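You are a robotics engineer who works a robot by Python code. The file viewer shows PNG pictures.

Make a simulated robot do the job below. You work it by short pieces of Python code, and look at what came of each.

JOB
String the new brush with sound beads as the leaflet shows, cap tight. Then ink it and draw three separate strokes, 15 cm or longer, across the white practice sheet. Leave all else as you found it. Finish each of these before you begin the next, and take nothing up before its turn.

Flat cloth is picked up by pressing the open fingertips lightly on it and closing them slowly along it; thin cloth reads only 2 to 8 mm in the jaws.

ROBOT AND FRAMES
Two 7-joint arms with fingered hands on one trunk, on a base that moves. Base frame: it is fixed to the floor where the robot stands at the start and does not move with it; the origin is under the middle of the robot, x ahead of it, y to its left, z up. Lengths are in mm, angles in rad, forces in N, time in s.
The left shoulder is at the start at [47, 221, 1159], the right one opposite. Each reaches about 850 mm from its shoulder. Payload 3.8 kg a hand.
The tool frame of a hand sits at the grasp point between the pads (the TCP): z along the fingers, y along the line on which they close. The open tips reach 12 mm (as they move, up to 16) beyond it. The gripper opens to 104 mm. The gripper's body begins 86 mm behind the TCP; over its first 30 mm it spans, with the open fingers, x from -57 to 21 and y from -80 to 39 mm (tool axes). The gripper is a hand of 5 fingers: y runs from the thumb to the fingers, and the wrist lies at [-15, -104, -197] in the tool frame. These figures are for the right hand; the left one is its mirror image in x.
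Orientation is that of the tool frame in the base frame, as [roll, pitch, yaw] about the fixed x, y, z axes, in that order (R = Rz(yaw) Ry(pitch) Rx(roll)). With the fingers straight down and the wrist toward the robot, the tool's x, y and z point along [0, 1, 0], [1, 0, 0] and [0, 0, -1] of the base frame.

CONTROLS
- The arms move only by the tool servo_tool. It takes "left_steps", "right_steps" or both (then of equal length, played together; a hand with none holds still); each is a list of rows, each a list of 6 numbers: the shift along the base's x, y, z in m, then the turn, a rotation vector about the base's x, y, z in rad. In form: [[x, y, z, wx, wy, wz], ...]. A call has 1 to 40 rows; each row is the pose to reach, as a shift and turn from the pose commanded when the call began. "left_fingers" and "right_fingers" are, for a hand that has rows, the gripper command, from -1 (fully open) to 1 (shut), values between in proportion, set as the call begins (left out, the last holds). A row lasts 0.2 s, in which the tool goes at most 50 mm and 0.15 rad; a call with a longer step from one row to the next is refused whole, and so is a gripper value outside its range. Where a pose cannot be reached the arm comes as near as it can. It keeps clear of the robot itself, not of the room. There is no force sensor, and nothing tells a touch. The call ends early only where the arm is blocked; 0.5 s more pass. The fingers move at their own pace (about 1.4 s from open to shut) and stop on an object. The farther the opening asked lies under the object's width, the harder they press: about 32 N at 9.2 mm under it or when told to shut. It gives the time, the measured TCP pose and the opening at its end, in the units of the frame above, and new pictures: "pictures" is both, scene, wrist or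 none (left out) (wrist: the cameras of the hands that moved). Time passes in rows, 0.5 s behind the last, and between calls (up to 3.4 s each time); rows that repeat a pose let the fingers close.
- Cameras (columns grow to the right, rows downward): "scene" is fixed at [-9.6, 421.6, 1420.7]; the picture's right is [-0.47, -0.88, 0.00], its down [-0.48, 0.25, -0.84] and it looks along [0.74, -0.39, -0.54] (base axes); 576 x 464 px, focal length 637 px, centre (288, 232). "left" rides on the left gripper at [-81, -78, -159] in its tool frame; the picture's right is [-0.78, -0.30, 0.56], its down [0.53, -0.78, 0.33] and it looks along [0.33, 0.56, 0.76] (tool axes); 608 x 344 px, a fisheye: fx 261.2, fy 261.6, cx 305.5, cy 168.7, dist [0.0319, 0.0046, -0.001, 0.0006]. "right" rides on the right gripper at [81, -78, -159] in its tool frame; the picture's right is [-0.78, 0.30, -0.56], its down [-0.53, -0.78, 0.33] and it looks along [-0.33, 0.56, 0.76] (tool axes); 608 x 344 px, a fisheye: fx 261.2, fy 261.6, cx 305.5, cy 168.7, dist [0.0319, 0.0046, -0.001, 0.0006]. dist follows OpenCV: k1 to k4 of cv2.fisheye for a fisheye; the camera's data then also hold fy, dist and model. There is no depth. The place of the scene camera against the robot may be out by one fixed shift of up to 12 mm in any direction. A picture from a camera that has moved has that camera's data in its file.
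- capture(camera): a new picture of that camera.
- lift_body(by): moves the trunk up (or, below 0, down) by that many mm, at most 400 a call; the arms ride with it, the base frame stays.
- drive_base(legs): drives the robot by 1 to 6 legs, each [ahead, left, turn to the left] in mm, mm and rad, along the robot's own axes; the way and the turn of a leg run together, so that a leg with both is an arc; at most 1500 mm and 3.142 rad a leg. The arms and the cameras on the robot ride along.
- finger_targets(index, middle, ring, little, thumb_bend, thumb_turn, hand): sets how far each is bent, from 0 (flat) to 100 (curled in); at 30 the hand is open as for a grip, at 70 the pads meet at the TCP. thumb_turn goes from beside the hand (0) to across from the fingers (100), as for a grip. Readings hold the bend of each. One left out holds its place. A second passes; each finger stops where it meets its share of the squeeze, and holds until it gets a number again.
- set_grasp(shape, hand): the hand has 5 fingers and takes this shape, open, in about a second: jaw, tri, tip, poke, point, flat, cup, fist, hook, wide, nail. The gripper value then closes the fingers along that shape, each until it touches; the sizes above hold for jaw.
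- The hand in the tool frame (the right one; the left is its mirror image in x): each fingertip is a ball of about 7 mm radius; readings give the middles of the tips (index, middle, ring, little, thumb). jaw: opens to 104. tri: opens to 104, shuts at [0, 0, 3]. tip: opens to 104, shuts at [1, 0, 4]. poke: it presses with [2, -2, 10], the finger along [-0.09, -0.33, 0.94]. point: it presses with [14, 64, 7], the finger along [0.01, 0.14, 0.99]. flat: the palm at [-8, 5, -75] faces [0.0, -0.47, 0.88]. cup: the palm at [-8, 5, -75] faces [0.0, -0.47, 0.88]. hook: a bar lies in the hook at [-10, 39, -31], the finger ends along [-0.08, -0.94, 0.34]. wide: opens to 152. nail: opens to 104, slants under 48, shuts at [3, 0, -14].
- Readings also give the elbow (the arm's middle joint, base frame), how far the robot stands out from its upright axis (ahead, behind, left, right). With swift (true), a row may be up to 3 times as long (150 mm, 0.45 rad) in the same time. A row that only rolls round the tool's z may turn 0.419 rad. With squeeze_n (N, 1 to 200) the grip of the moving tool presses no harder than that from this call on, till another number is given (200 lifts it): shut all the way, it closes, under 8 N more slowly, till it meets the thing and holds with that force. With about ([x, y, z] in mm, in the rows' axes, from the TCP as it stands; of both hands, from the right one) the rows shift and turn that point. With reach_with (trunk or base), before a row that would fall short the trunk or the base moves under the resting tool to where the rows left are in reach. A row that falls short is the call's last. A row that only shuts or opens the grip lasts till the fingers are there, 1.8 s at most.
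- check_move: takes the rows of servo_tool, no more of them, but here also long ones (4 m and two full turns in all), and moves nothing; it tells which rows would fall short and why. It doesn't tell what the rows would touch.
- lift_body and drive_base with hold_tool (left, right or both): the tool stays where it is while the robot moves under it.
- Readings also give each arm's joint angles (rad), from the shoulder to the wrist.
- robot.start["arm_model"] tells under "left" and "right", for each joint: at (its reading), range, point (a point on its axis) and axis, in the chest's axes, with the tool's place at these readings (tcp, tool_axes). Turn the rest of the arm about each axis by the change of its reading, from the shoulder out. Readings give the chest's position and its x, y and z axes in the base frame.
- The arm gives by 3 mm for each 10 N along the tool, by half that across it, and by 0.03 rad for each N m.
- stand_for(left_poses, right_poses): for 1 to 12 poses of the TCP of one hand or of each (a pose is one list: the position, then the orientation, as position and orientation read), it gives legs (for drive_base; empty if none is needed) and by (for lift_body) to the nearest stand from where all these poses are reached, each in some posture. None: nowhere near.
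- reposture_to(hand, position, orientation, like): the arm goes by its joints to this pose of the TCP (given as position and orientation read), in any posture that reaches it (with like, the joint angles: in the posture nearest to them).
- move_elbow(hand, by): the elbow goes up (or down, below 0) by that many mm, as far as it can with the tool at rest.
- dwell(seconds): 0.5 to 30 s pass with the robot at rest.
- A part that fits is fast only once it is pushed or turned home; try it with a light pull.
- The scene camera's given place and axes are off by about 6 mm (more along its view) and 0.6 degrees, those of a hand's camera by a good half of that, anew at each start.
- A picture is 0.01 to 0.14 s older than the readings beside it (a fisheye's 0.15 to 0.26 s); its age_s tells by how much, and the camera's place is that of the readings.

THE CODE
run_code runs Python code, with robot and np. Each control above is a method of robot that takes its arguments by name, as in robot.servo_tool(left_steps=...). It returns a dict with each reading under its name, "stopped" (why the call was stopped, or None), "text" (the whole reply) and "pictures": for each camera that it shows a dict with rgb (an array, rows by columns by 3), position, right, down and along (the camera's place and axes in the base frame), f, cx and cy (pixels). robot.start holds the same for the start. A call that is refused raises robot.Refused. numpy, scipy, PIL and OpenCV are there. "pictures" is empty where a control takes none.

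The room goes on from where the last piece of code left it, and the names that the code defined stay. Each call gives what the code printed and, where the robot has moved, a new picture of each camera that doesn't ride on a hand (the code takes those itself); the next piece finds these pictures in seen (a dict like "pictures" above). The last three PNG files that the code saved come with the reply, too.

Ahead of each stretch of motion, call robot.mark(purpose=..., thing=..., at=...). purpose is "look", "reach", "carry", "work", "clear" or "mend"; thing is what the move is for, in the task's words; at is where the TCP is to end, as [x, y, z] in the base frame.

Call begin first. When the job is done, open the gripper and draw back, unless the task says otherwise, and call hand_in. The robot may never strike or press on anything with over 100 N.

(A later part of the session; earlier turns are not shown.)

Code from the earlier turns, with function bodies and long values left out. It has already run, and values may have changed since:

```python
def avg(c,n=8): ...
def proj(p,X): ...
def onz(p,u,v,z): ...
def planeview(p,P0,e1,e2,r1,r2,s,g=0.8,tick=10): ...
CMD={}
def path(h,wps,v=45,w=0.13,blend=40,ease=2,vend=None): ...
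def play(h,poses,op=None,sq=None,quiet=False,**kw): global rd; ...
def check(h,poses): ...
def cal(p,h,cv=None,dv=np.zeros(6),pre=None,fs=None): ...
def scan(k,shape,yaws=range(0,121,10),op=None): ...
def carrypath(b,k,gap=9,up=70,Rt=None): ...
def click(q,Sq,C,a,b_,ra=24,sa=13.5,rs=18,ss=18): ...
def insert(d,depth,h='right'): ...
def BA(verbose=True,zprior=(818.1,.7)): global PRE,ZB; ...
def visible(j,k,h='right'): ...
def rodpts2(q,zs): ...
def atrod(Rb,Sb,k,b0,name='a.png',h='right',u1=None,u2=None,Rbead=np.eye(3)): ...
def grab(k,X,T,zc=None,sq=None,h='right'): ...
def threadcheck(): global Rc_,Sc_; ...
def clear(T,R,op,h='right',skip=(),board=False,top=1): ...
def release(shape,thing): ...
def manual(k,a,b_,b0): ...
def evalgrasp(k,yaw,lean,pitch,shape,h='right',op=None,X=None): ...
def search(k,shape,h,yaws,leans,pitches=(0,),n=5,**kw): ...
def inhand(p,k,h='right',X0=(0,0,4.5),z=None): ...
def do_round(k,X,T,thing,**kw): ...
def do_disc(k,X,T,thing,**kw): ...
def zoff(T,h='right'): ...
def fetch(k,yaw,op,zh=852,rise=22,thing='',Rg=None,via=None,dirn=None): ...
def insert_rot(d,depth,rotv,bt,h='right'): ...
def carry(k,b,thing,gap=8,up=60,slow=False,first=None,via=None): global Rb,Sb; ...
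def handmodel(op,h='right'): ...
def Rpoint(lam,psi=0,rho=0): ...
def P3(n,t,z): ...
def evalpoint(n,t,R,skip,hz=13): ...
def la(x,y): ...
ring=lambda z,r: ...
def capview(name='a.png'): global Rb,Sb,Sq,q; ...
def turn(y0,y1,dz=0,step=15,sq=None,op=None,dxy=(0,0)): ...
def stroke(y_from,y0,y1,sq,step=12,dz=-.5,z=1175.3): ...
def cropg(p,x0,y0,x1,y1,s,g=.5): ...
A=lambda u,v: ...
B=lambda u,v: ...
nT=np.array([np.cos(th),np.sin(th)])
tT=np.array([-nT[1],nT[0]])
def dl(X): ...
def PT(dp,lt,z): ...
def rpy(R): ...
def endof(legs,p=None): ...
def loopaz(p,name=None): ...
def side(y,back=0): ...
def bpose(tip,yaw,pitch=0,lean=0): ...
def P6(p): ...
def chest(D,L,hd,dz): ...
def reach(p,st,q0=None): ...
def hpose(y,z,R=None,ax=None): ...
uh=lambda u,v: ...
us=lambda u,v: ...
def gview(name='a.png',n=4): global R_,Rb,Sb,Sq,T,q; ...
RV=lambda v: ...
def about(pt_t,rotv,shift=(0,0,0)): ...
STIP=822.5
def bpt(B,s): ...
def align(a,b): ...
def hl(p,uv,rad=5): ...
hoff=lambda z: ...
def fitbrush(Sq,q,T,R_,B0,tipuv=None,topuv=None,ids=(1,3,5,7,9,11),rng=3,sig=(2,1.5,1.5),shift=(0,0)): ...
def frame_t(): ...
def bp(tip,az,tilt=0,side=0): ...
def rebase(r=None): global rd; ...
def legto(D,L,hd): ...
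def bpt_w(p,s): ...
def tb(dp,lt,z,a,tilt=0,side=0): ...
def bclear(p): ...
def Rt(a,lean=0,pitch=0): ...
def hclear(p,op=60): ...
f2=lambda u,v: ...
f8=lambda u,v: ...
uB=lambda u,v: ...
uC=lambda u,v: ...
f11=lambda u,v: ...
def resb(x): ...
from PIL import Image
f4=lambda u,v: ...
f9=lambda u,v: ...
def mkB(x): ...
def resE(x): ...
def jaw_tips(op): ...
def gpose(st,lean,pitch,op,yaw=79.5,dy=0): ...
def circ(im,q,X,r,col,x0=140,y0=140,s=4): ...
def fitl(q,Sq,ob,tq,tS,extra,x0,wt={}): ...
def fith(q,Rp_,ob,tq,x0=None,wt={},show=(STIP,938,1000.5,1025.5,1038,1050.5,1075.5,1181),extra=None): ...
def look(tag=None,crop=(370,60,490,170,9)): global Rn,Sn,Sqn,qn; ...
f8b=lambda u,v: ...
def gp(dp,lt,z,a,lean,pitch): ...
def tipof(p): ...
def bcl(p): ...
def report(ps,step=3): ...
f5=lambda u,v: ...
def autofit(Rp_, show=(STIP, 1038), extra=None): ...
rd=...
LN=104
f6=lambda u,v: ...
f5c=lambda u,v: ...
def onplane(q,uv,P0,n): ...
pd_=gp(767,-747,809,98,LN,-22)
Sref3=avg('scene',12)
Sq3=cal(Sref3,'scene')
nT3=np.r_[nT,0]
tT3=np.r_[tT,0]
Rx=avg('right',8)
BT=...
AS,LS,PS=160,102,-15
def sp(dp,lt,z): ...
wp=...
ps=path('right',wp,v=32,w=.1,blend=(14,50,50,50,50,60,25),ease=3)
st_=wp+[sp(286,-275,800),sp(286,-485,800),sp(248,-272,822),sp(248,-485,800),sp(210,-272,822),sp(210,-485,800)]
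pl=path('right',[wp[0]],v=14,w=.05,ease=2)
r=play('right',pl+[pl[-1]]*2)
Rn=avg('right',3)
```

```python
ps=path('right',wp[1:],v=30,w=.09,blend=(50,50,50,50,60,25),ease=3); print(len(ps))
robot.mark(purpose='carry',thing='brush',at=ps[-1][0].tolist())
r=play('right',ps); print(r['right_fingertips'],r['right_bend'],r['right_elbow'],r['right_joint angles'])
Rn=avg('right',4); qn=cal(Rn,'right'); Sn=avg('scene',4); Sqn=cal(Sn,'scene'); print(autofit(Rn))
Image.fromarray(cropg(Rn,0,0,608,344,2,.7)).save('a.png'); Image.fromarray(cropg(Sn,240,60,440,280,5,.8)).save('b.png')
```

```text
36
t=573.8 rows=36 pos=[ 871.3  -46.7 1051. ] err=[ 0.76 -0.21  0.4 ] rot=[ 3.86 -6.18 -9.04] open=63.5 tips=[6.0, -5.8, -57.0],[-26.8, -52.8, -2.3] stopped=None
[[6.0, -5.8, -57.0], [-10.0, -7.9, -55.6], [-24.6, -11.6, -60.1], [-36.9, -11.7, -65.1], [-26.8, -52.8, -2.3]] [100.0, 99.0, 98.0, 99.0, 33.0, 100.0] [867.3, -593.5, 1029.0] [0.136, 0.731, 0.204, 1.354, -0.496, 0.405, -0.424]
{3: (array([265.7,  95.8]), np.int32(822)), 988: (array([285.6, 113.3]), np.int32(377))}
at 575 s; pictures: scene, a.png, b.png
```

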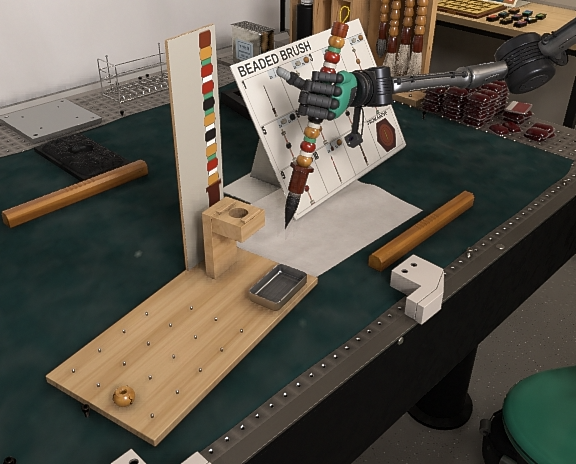

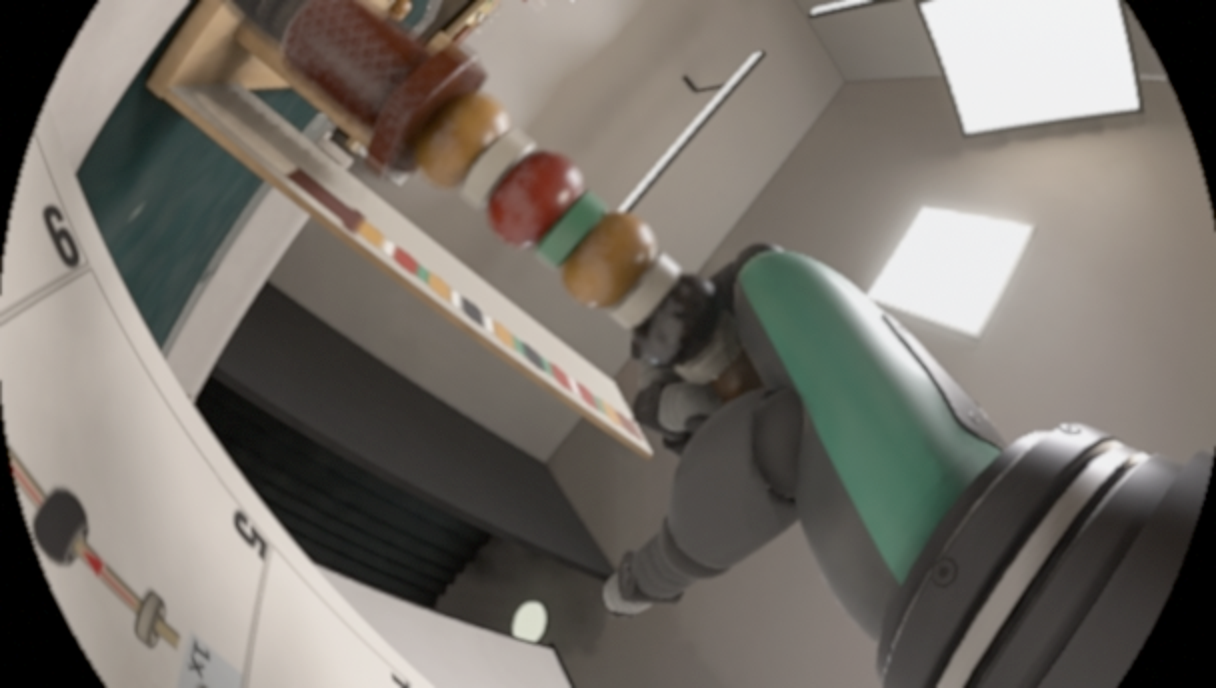

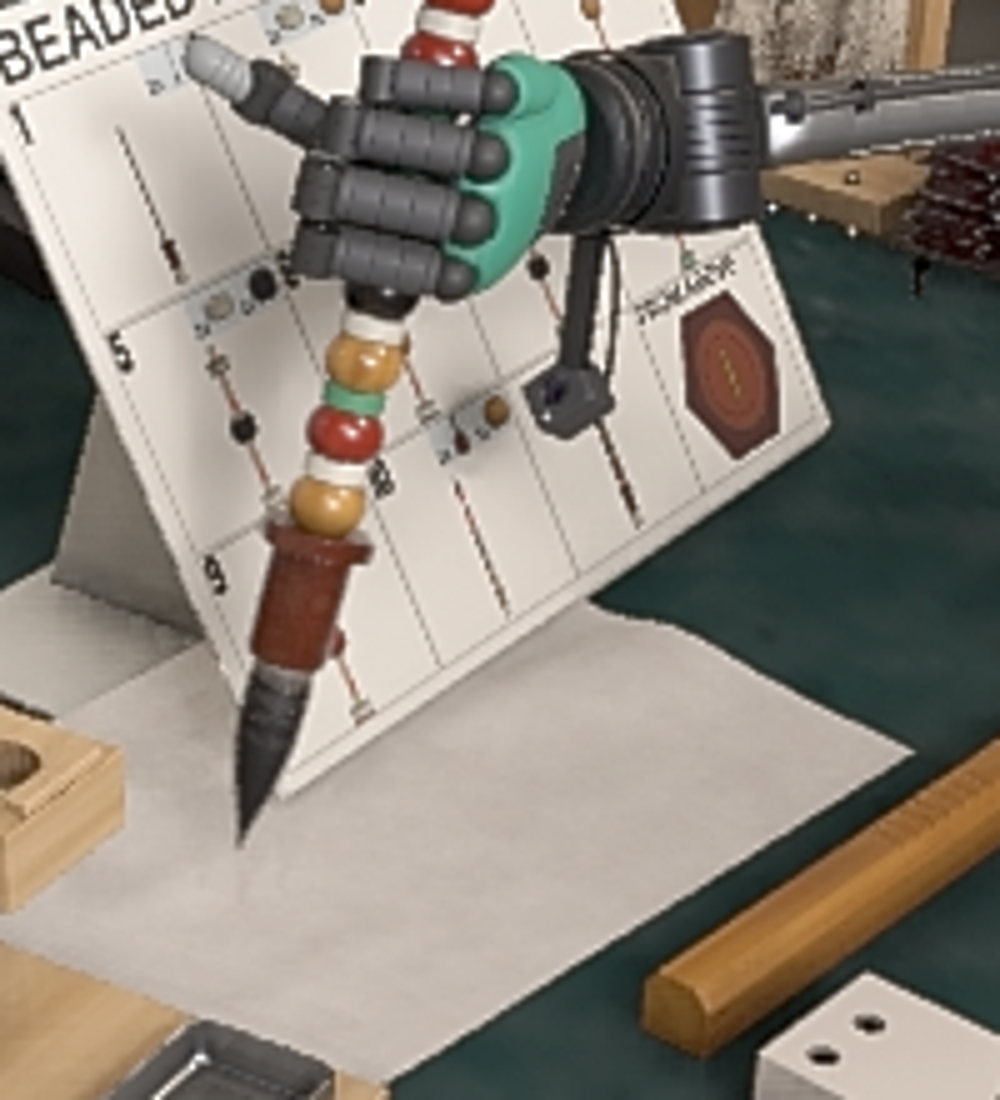

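```python
Rn=avg('right',5); qn=cal(Rn,'right'); Sn=avg('scene',5); Sqn=cal(Sn,'scene'); print(autofit(Rn))
Image.fromarray(cropg(Rn,0,0,608,344,2,.7)).save('a.png'); Image.fromarray(cropg(Sn,260,10,380,250,5,.8)).save('b.png')
```

```text
{3: (array([266.8,  93.7]), np.int32(777)), 988: (array([286.2, 111.7]), np.int32(353))}
at 579 s; pictures: a.png, b.png
```

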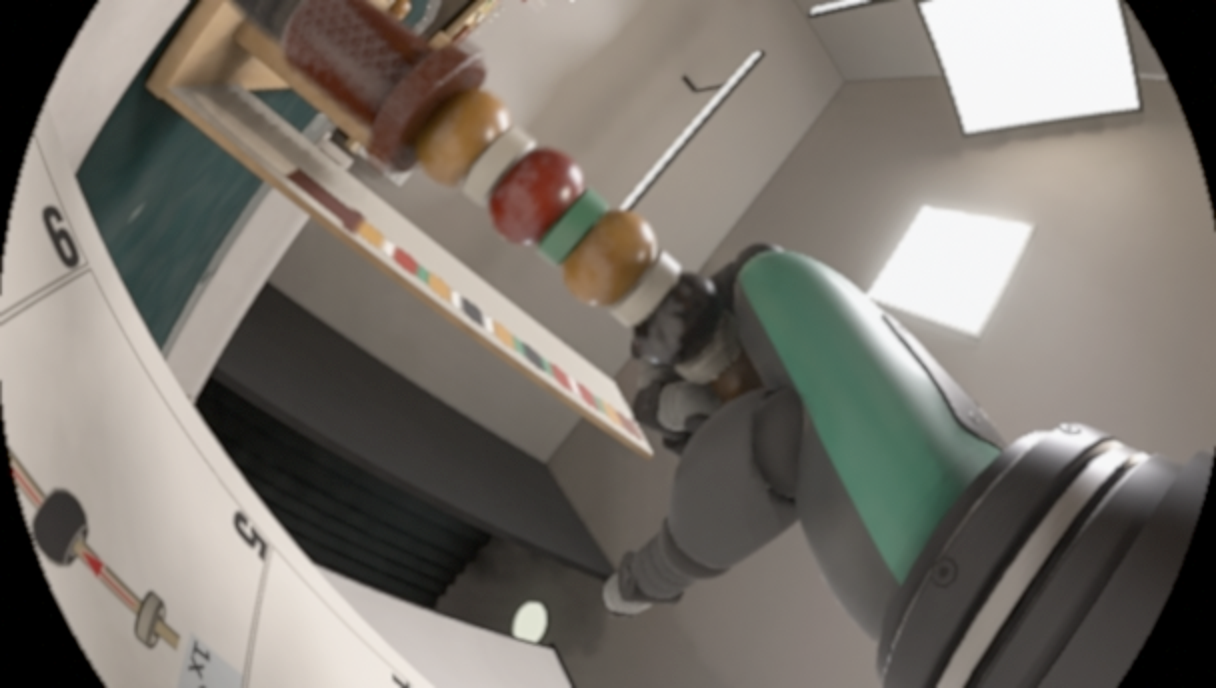

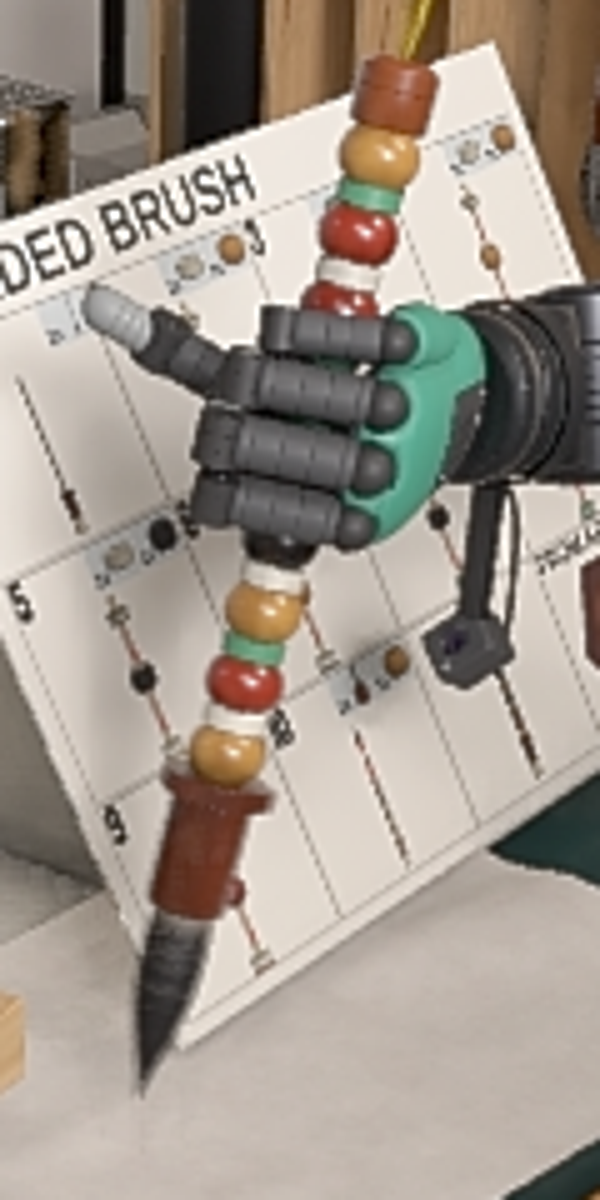

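```python
f5d=lambda u,v:(260+u/5-.4,10+v/5-.4)
ex=[(Sqn,950.5,f5d(228,756),.7),(Sqn,975.5,f5d(245,683),.7),(Sqn,1000.5,f5d(262,609),.7),(Sqn,1125.5,f5d(358,236),.7),(Sqn,1150.5,f5d(379,156),.7)]
BT,BW=fith(qn,Rn,{1:f2(462,137),3:f2(537,196),5:f2(610,258)},None,x0=np.r_[10,7,-65,-.1,-.02],extra=ex,show=(STIP,1038,1181))
print('tip pred',proj(Sqn,bpt(BW,STIP)),'seen',f5d(141,1097))
for ss in (822.5,818,814,810): print(ss,proj(Sqn,bpt(BW,ss)),dl(bpt(BW,ss)))
print('foot',proj(Sqn,np.r_[bpt(BW,STIP)[:2],804]))
```

```text
[ 10.47  10.89 -62.97  -0.12  -0.05] [ 0.4  0.2 -1.   0.  -0.5 -1.7  0.3 -2.   0.5 -1.4  0.8 -0.8  0.3 -2.1 -0.  -2. ]
822.5 tool [224.1   36.99 -52.01] table [ 293.88 -266.81  823.33]
1038 tool [ 10.47  10.89 -62.97] table [ 292.02 -331.44 1028.9 ]
1181 tool [-131.29   -6.42  -70.24] table [ 290.78 -374.33 1165.31]
tip pred [288.13 228.48] seen (287.8, 229.0)
822.5 [288.13 228.48] [ 293.88 -266.81  823.33]
818 [287.55 230.81] [ 293.91 -265.46  819.04]
814 [287.03 232.88] [ 293.95 -264.26  815.22]
810 [286.52 234.94] [ 293.98 -263.06  811.41]
foot [288.03 237.66]
at 579 s; pictures: none, as the robot has not moved
```

```python
print(tipof(CMD['right']))
ps=path('right',[sp(286,-268,810),sp(285,-273,801.5),sp(285,-284,800.5)],v=6,w=.05,blend=(4,3),ease=1)
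robot.mark(purpose='work',thing='first stroke on the practice sheet',at=sp(285,-485,800.5)[0].tolist())
r=play('right',ps); print(r['right_fingertips'],r['right_bend'])
Sn=avg('scene',3); Sqn=cal(Sn,'scene'); Rn=avg('right',2); print(autofit(Rn))
Image.fromarray(cropg(Sn,255,170,335,260,11,1)).save('b.png'); Image.fromarray(cropg(Rn,0,0,608,344,2,.7)).save('a.png')
print(proj(Sqn,PT(285,-273,804)),proj(Sqn,PT(285,-284,804)))
```

```text
[ 291.61 -265.72  822.94]
t=580.9 rows=7 pos=[ 868.8  -64.6 1029.2] err=[-0.52  1.28  1.04] rot=[ 0.75 -7.14 -8.16] open=62.9 tips=[6.4, -6.4, -55.9],[-26.8, -52.8, -2.3] stopped=None
[[6.4, -6.4, -55.9], [-10.0, -7.9, -55.6], [-24.6, -11.6, -60.1], [-36.9, -11.7, -65.1], [-26.8, -52.8, -2.3]] [99.0, 99.0, 98.0, 99.0, 33.0, 100.0]
{3: (array([266.7,  94.6]), np.int32(852)), 988: (array([286.2, 112.8]), np.int32(378))}
[294.03 238.31] [298.38 235.97]
at 581 s; pictures: scene, b.png, a.png
```

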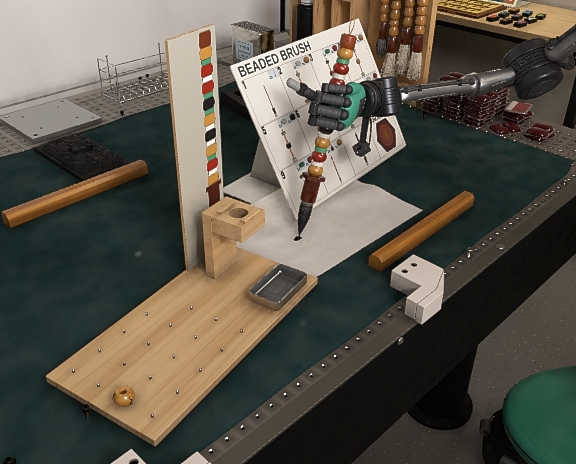

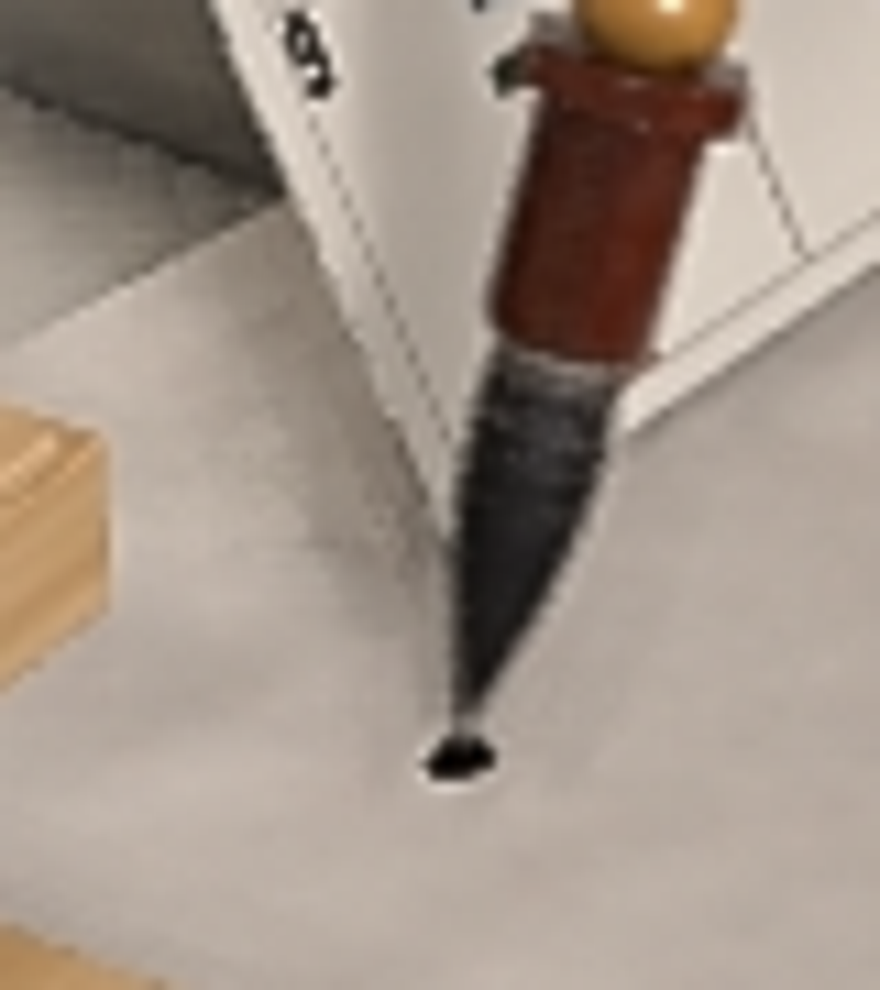

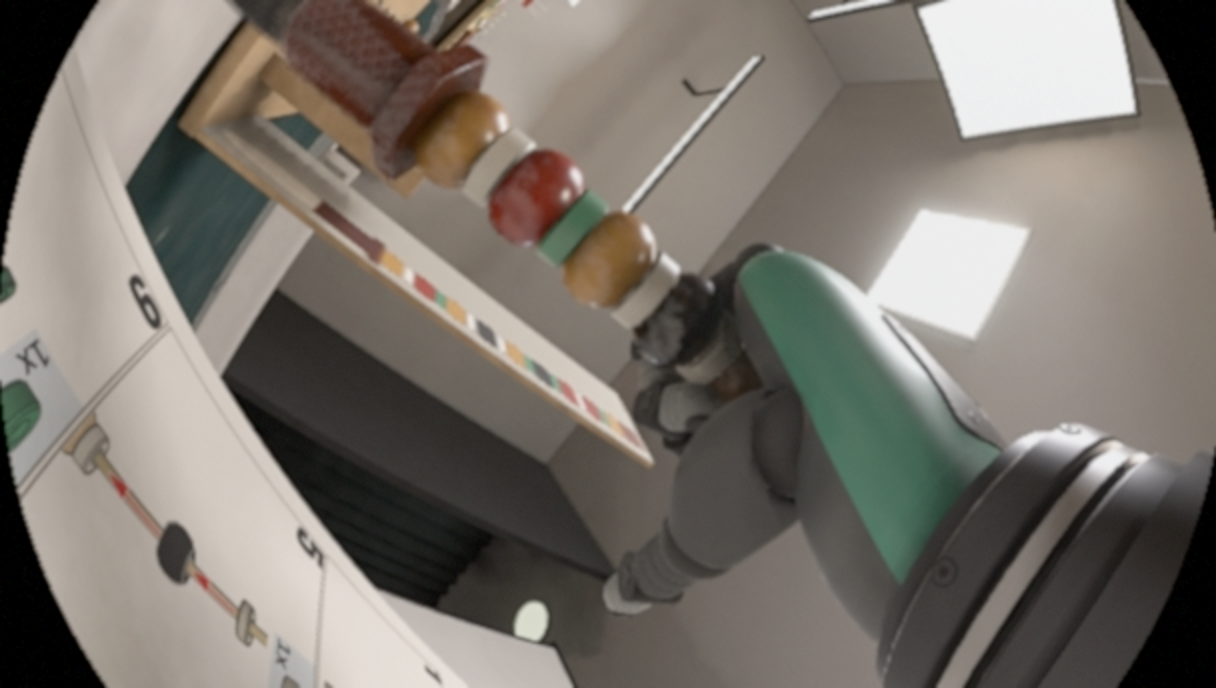

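```python
ZS=797.5
ps=path('right',[sp(285,-300,ZS),sp(285,-484,ZS),sp(285,-494,812)],v=13,w=.05,blend=(6,5),ease=2)
CM=[CMD['right'][0].copy(),CMD['right'][1].copy()]
CMD['right']=[ps[-1][0],ps[-1][1]]; pb=path('right',[sp(280,-490,826),sp(252,-290,828),sp(248,-266,816)],v=34,w=.1,blend=(9,18),ease=2); CMD['right']=CM
print(len(ps),len(pb))
r=play('right',ps+pb); print(r['right_fingertips'],r['right_bend'])
Sn=avg('scene',3); Sqn=cal(Sn,'scene'); Rn=avg('right',2); print(autofit(Rn))
Image.fromarray(cropg(Sn,240,150,440,290,6,1)).save('b.png')
Image.fromarray(planeview(Sqn,PT(0,0,802),-tT3,nT3,(180,580),(150,380),2.8,g=.9,tick=25)).save('a.png')
```

```text
19 10
t=591.3 rows=29 pos=[ 829.9  -58.4 1044.7] err=[1.14 0.59 1.04] rot=[ 1.91 -5.77 -1.01] open=64.8 tips=[7.6, -5.2, -56.7],[-26.8, -52.8, -2.3] stopped=None
[[7.6, -5.2, -56.7], [-9.7, -8.1, -54.5], [-23.7, -15.3, -58.0], [-36.1, -13.1, -62.0], [-26.8, -52.8, -2.3]] [99.0, 99.0, 97.0, 97.0, 34.0, 100.0]
{3: (array([268.5,  91.6]), np.int32(804)), 988: (array([290.7, 107.6]), np.int32(262))}
at 591 s; pictures: scene, b.png, a.png
```

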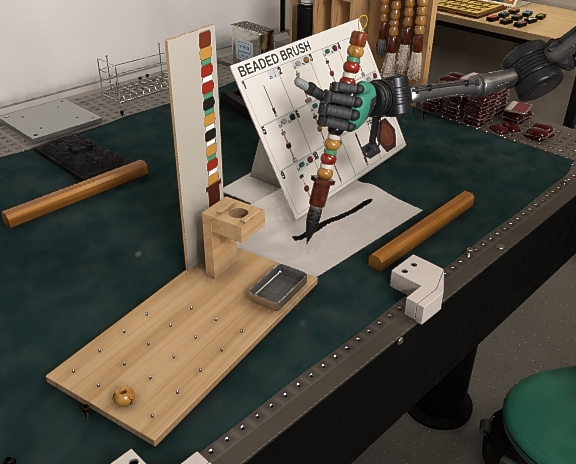

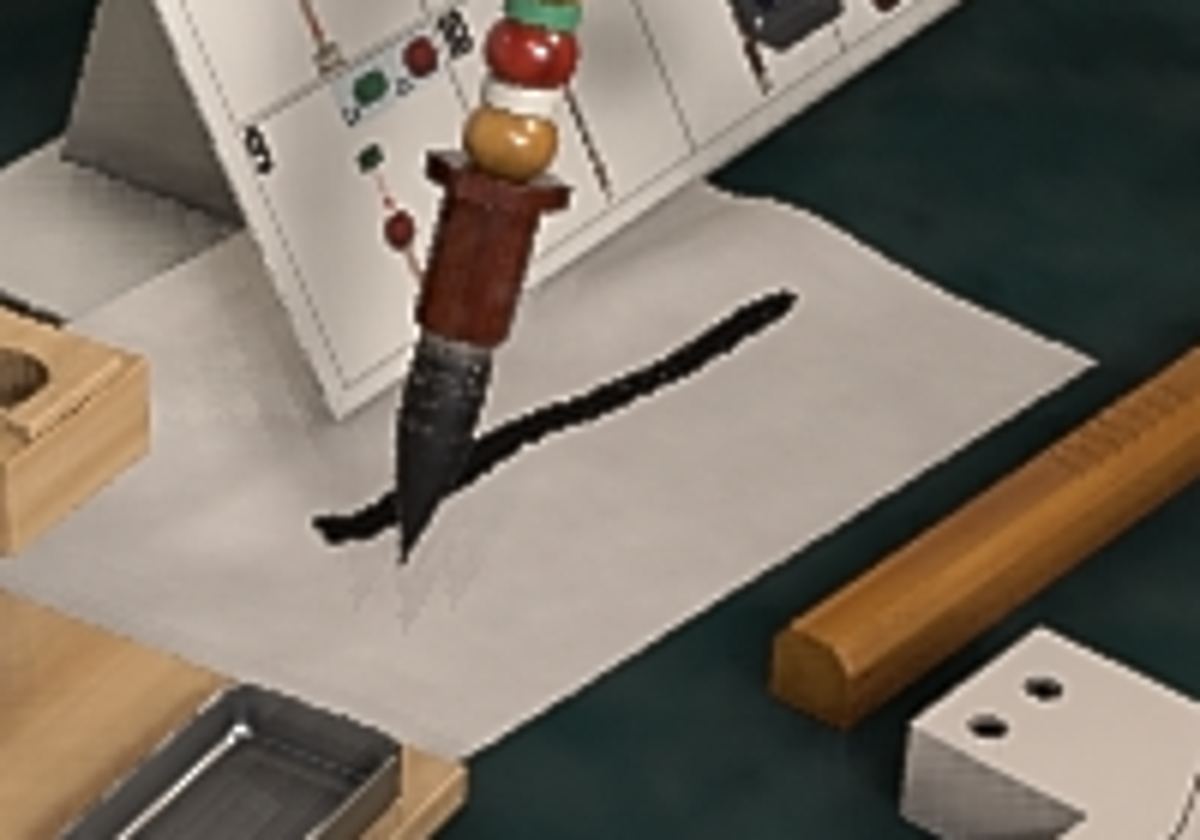

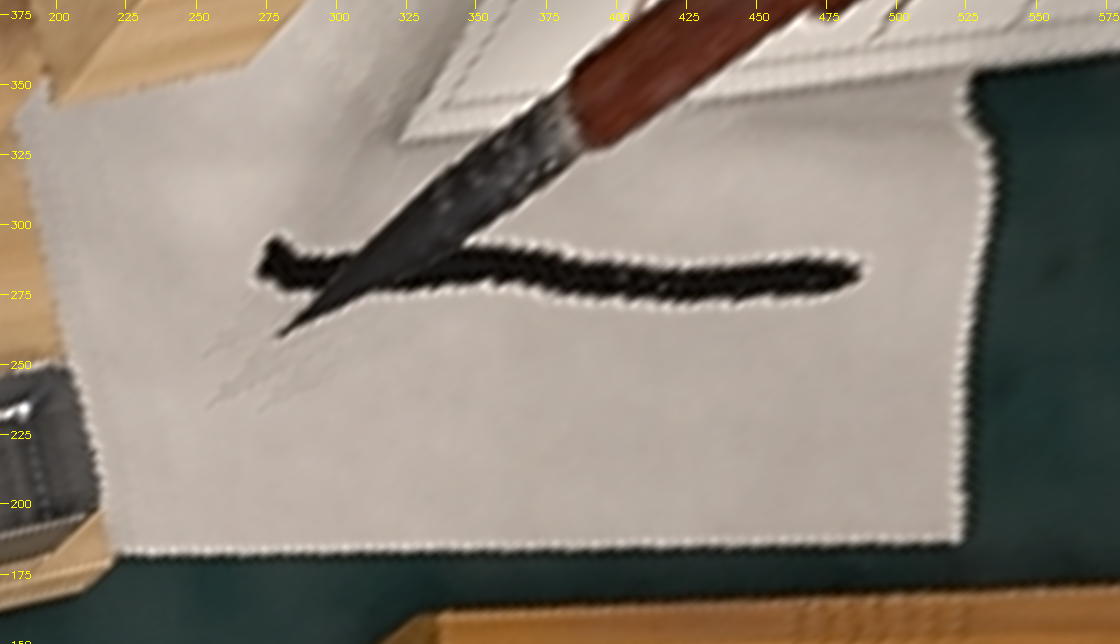

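```python
def stroke(dp,nxt=None):
    ps=path('right',[sp(dp,-270,803),sp(dp,-282,ZS),sp(dp,-484,ZS),sp(dp,-494,812)],v=13,w=.05,blend=(4,5,5),ease=2)
    if nxt is not None:
        CM=[CMD['right'][0].copy(),CMD['right'][1].copy()]; CMD['right']=[ps[-1][0],ps[-1][1]]
        ps=ps+path('right',nxt,v=34,w=.1,blend=(9,18),ease=2); CMD['right']=CM
    return ps
ps=stroke(248,[sp(243,-490,826),sp(215,-290,828),sp(212,-266,816)])
robot.mark(purpose='work',thing='second stroke on the practice sheet',at=sp(248,-490,805)[0].tolist())
r=play('right',ps); print(r['right_fingertips'],r['right_bend'])
Sn=avg('scene',3); Sqn=cal(Sn,'scene'); Rn=avg('right',2); print(autofit(Rn))
Image.fromarray(cropg(Sn,240,150,440,290,6,1)).save('b.png')
Image.fromarray(planeview(Sqn,PT(0,0,802),-tT3,nT3,(180,580),(150,380),2.8,g=.9,tick=25)).save('a.png')
```

```text
t=598.1 rows=31 pos=[ 792.6  -69.3 1044. ] err=[-1.61 -0.2   0.34] rot=[-1.84 -2.73 -1.72] open=63.6 tips=[4.8, -4.6, -55.8],[-26.8, -52.8, -2.3] stopped=None
[[4.8, -4.6, -55.8], [-9.1, -8.1, -55.8], [-23.4, -11.5, -61.1], [-37.8, -11.3, -65.3], [-26.8, -52.8, -2.3]] [99.0, 99.0, 99.0, 99.0, 33.0, 100.0]
{3: (array([266.2,  94.9]), np.int32(832)), 988: (array([289.2, 109.5]), np.int32(269))}
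at 599 s; pictures: scene, b.png, a.png
```

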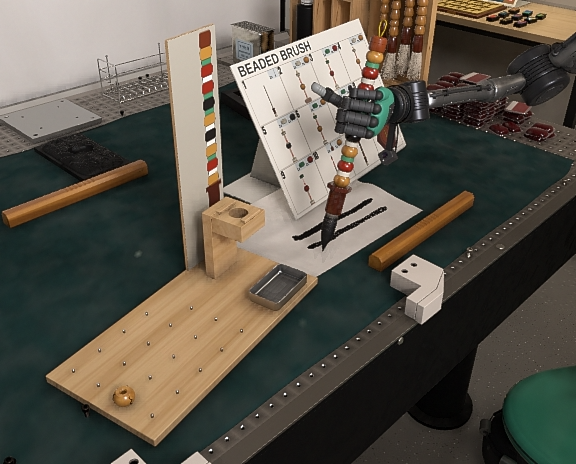

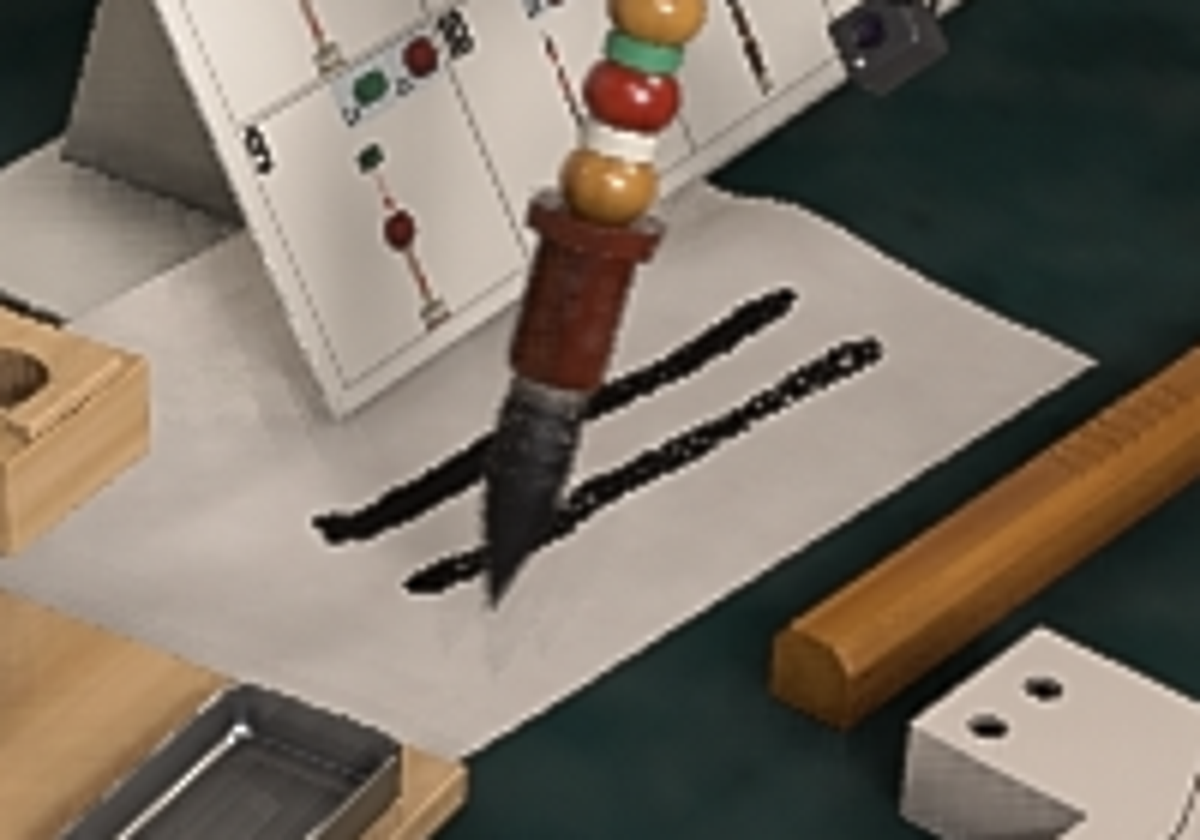

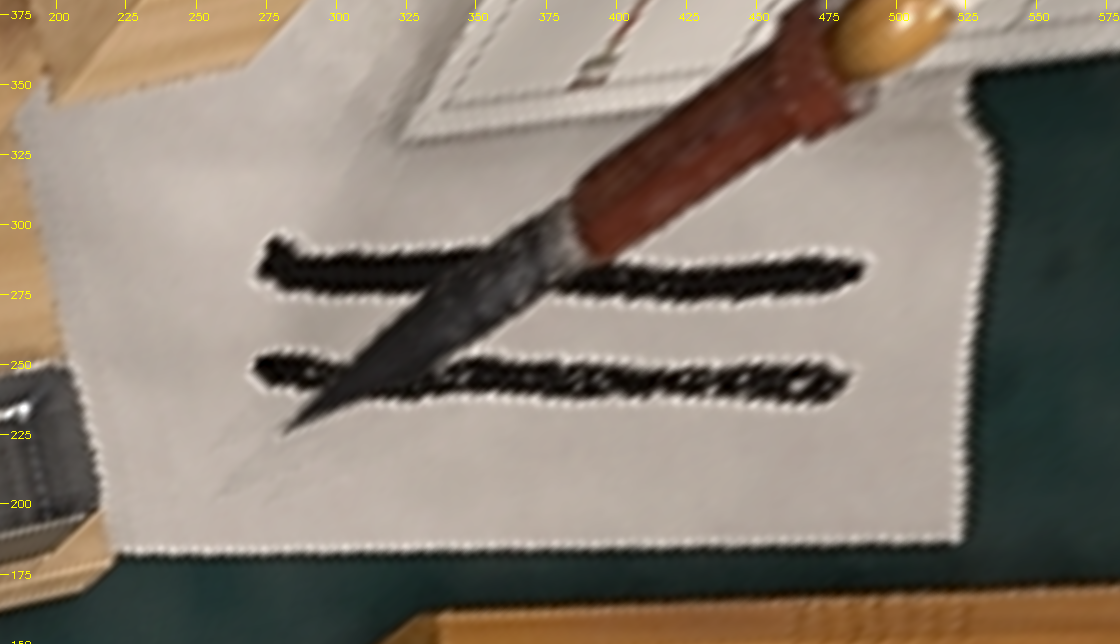

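```python
wb=[sp(216,-285,842),gp(250,-620,847,155,100,-16),gp(290,-765,850,143,97,-18),gp(400,-805,850,120,96,-20),gp(520,-805,852,102,96,-22),gp(660,-788,858,97,100,-22),gp(758,-749,857,98,LN,-22),gp(763,-748,832,98,LN,-22)]
ps=path('right',wb,v=34,w=.1,blend=(18,50,50,50,50,50,14),ease=3); print(len(ps)); report(ps,4); t=check('right',ps); print(t)
assert t.startswith('every row')
robot.mark(purpose='carry',thing='brush',at=ps[-1][0].tolist())
r=play('right',ps); print(r['right_fingertips'],r['right_bend'])
Rn=avg('right',3); qn=cal(Rn,'right'); Sn=avg('scene',10); Sqn=cal(Sn,'scene'); print(autofit(Rn))
Image.fromarray(cropg(Rn,0,0,608,344,2,.7)).save('b.png')
Image.fromarray(planeview(Sqn,PT(0,0,802),-tT3,nT3,(250,510),(215,315),4.5,g=1,tick=25)).save('a.png')
```

```text
33
tip [ 213. -271.  823.] wrist [ 230. -514. 1020.] [(128, 'easel', 'cam'), (425, 'rack', 'wrist'), (100, 'felt', 'cam')] [116, 632, 19]
tip [ 225. -372.  843.] wrist [ 236. -613. 1042.] [(142, 'easel', 'cam'), (337, 'rack', 'wrist'), (122, 'felt', 'cam')] [111, 543, 39]
tip [ 238. -506.  845.] wrist [ 241. -745. 1047.] [(151, 'easel', 'cam'), (217, 'rack', 'wrist'), (126, 'felt', 'cam')] [114, 417, 41]
tip [ 256. -638.  847.] wrist [ 243. -874. 1053.] [(170, 'easel', 'thumb'), (120, 'rack', 'wrist'), (132, 'felt', 'cam')] [112, 288, 44]
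tip [ 299. -760.  850.] wrist [ 237. -979. 1065.] [(161, 'easel', 'thumb'), (77, 'rack', 'cam'), (141, 'felt', 'cam')] [90, 169, 46]
tip [ 399. -801.  850.] wrist [ 262. -979. 1068.] [(140, 'easel', 'index'), (54, 'rack', 'cam'), (144, 'felt', 'cam')] [75, 131, 46]
tip [ 538. -802.  853.] wrist [ 345. -921. 1069.] [(102, 'easel', 'index'), (67, 'rack', 'cam'), (145, 'felt', 'cam')] [102, 126, 49]
tip [ 691. -775.  857.] wrist [ 473. -881. 1055.] [(104, 'easel', 'wrist'), (61, 'rack', 'wrist'), (135, 'felt', 'cam')] [131, 148, 54]
tip [ 763. -748.  832.] wrist [ 536. -857. 1019.] [(102, 'easel', 'wrist'), (77, 'rack', 'wrist'), (101, 'felt', 'cam')] [168, 172, 28]
tip [ 763. -748.  832.] wrist [ 536. -857. 1019.] [(102, 'easel', 'wrist'), (77, 'rack', 'wrist'), (101, 'felt', 'cam')] [168, 172, 28]
every row is in reach
right fingertips at the last pose, as now bent (base frame): [[1359.0, -432.0, 1040.0], [1357.0, -436.0, 1054.0], [1349.0, -442.0, 1068.0], [1342.0, -442.0, 1079.0], [1408.0, -480.0, 1080.0]]
t=609.5 rows=33 pos=[1412.  -426.2 1060.2] err=[-0.81 -1.5   2.44] rot=[ 0.16 -1.52 -0.2 ] open=64.3 tips=[6.9, -5.5, -58.1],[-26.8, -52.8, -2.3] stopped=None
[[6.9, -5.5, -58.1], [-9.1, -8.1, -55.8], [-24.2, -12.1, -59.8], [-35.2, -10.9, -64.6], [-26.8, -52.8, -2.3]] [100.0, 99.0, 98.0, 98.0, 33.0, 100.0]
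{3: (array([269.8,  97.7]), np.int32(876)), 988: (array([290.7, 110.2]), np.int32(357))}
at 611 s; pictures: scene, b.png, a.png
```

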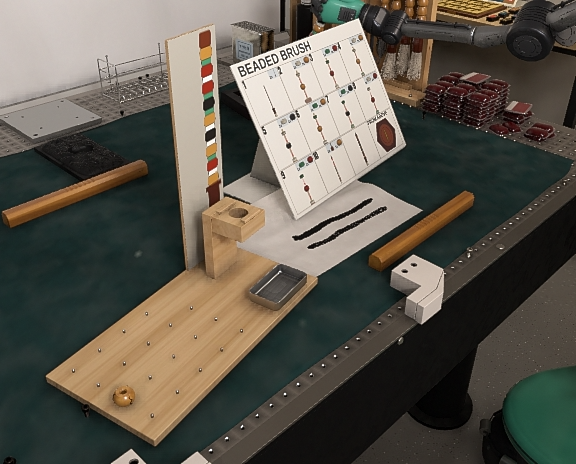

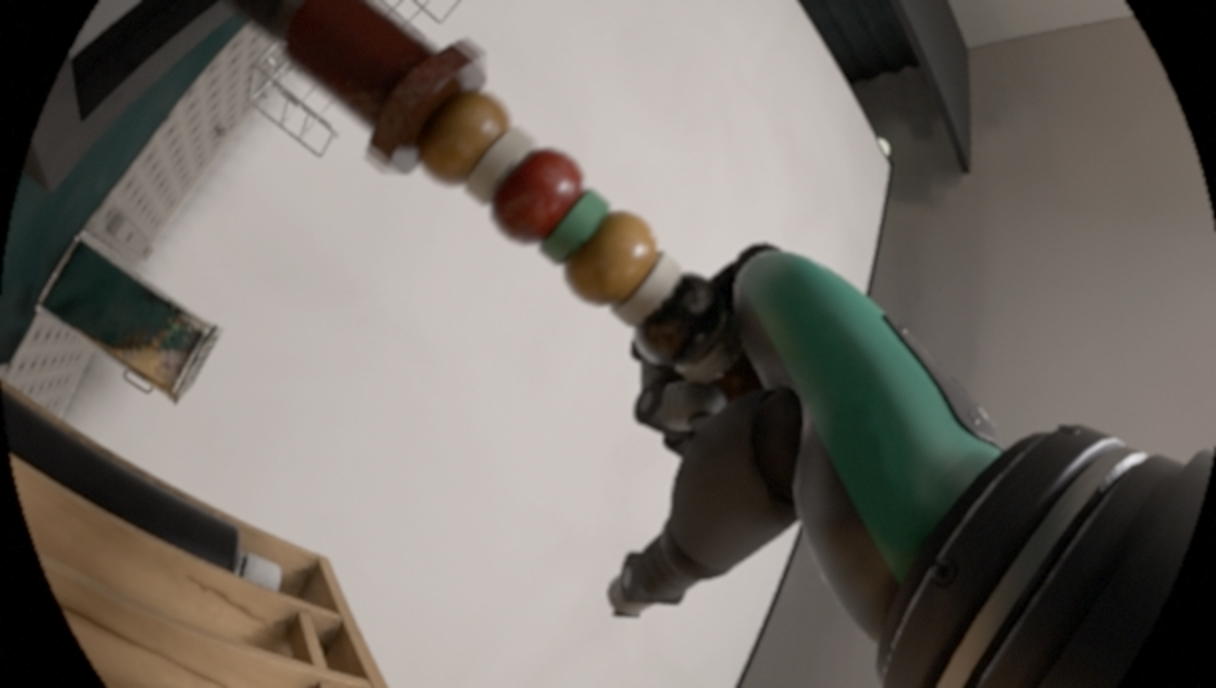

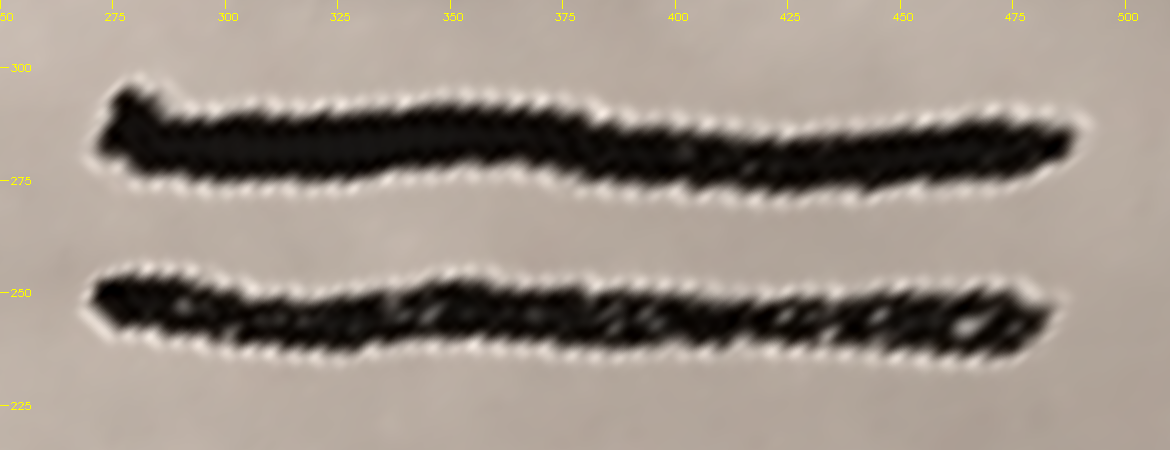

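```python
print(CMD['right'][0],rd['right_position'],pd_[0])
pd2=(pd_[0]+[0,0,0.5],pd_[1])
ps=path('right',[pd2],v=7,w=.05,ease=1)+[pd2]*14
robot.mark(purpose='work',thing='ink the brush',at=pd2[0].tolist())
r=play('right',ps); print(r['right_fingertips'],r['right_bend'])
Rn=avg('right',2); print(autofit(Rn)); Image.fromarray(cropg(Rn,20,0,260,180,5,.5)).save('c.png')
pl=path('right',[gp(760,-748,858,98,LN,-22)],v=14,w=.05,ease=2)
r=play('right',pl+[pl[-1]]*2); print(r['right_fingertips'],r['right_bend'])
Rn=avg('right',2); print(autofit(Rn)); Image.fromarray(cropg(Rn,0,0,608,344,2,.7)).save('a.png')
```

```text
[1412.81 -424.7  1057.76] [1412.0, -426.2, 1060.2] [1425.06 -417.21 1037.27]
t=615.1 rows=19 pos=[1425.  -417.9 1037.8] err=[-0.06 -0.69  0.03] rot=[-0.    0.6   0.89] open=64.7 tips=[7.6, -5.9, -58.2],[-26.8, -52.8, -2.3] stopped=None
[[7.6, -5.9, -58.2], [-9.1, -8.1, -55.8], [-23.4, -14.5, -59.3], [-35.7, -13.0, -63.8], [-26.8, -52.8, -2.3]] [100.0, 99.0, 98.0, 97.0, 34.0, 100.0]
{3: (array([269.1,  97.6]), np.int32(809)), 988: (array([291.2, 108.3]), np.int32(336))}
t=617.4 rows=8 pos=[1409.8 -427.  1084.4] err=[-0.13 -1.46  0.64] rot=[ 0.    0.6  -1.11] open=65.3 tips=[5.8, -5.0, -58.2],[-26.8, -52.8, -2.3] stopped=None
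[[5.8, -5.0, -58.2], [-9.9, -9.5, -57.2], [-24.3, -15.0, -59.6], [-35.7, -13.0, -63.8], [-26.8, -52.8, -2.3]] [100.0, 99.0, 98.0, 97.0, 34.0, 100.0]
{3: (array([267.8,  95.9]), np.int32(1011)), 988: (array([290.6, 108.9]), np.int32(370))}
at 618 s; pictures: scene, c.png, a.png
```

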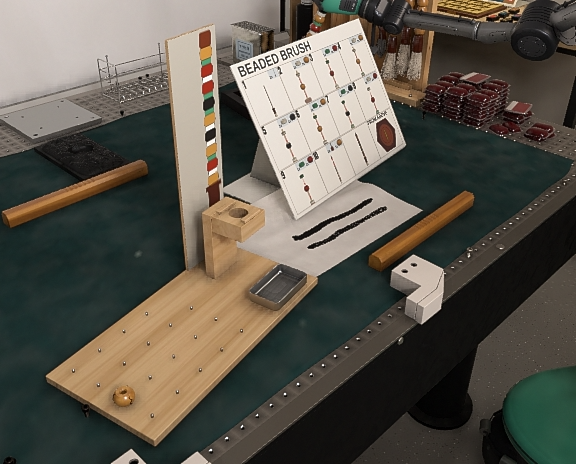

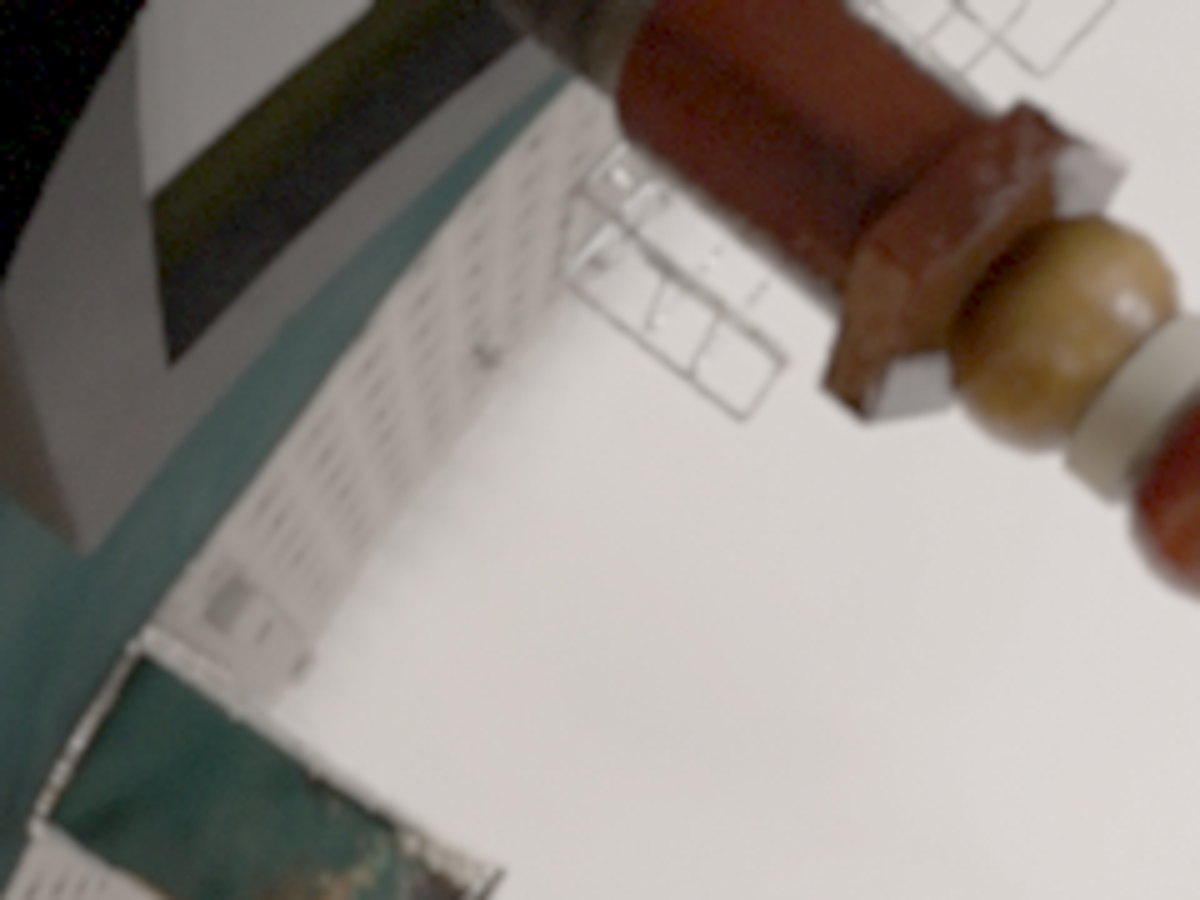

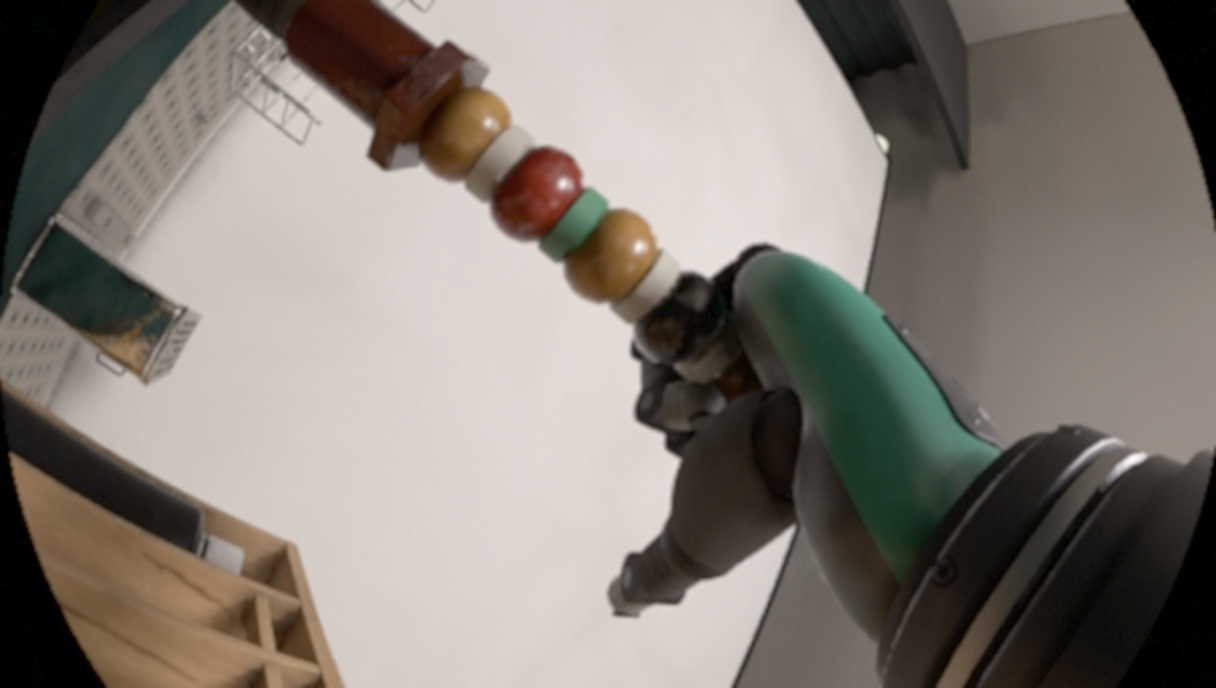

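```python
wp=[gp(660,-788,858,97,100,-22),gp(520,-805,852,102,96,-22),gp(400,-805,850,120,96,-20),gp(290,-765,850,143,97,-18),gp(245,-620,847,155,100,-16),sp(215,-295,838),sp(212,-266,817)]
ps=path('right',wp,v=33,w=.1,blend=(50,50,50,50,60,22),ease=3); print(len(ps)); t=check('right',ps); assert t.startswith('every row'),t
robot.mark(purpose='carry',thing='brush',at=ps[-1][0].tolist())
r=play('right',ps); print(r['right_fingertips'],r['right_bend'])
Sn=avg('scene',3); Sqn=cal(Sn,'scene'); Rn=avg('right',2); print(autofit(Rn))
Image.fromarray(cropg(Sn,240,150,440,290,6,1)).save('b.png')
print('tip expected at',(proj(Sqn,PT(212,-266,817))-[240,150]+.5)*6,'(last time seen at 494,607)')
```

```text
33
t=625.4 rows=33 pos=[ 796.4  -71.9 1046.6] err=[ 2.19 -2.8   1.94] rot=[ 2.08 -3.68 -5.79] open=64.3 tips=[5.3, -5.4, -57.0],[-26.8, -52.8, -2.3] stopped=None
[[5.3, -5.4, -57.0], [-8.1, -7.9, -56.4], [-22.9, -11.5, -61.4], [-35.9, -11.2, -66.0], [-26.8, -52.8, -2.3]] [100.0, 99.0, 99.0, 99.0, 34.0, 100.0]
{3: (array([268.9,  92.4]), np.int32(708)), 988: (array([289.7, 108.7]), np.int32(252))}
tip expected at [493.78 606.59] (last time seen at 494,607)
at 626 s; pictures: scene, b.png
```

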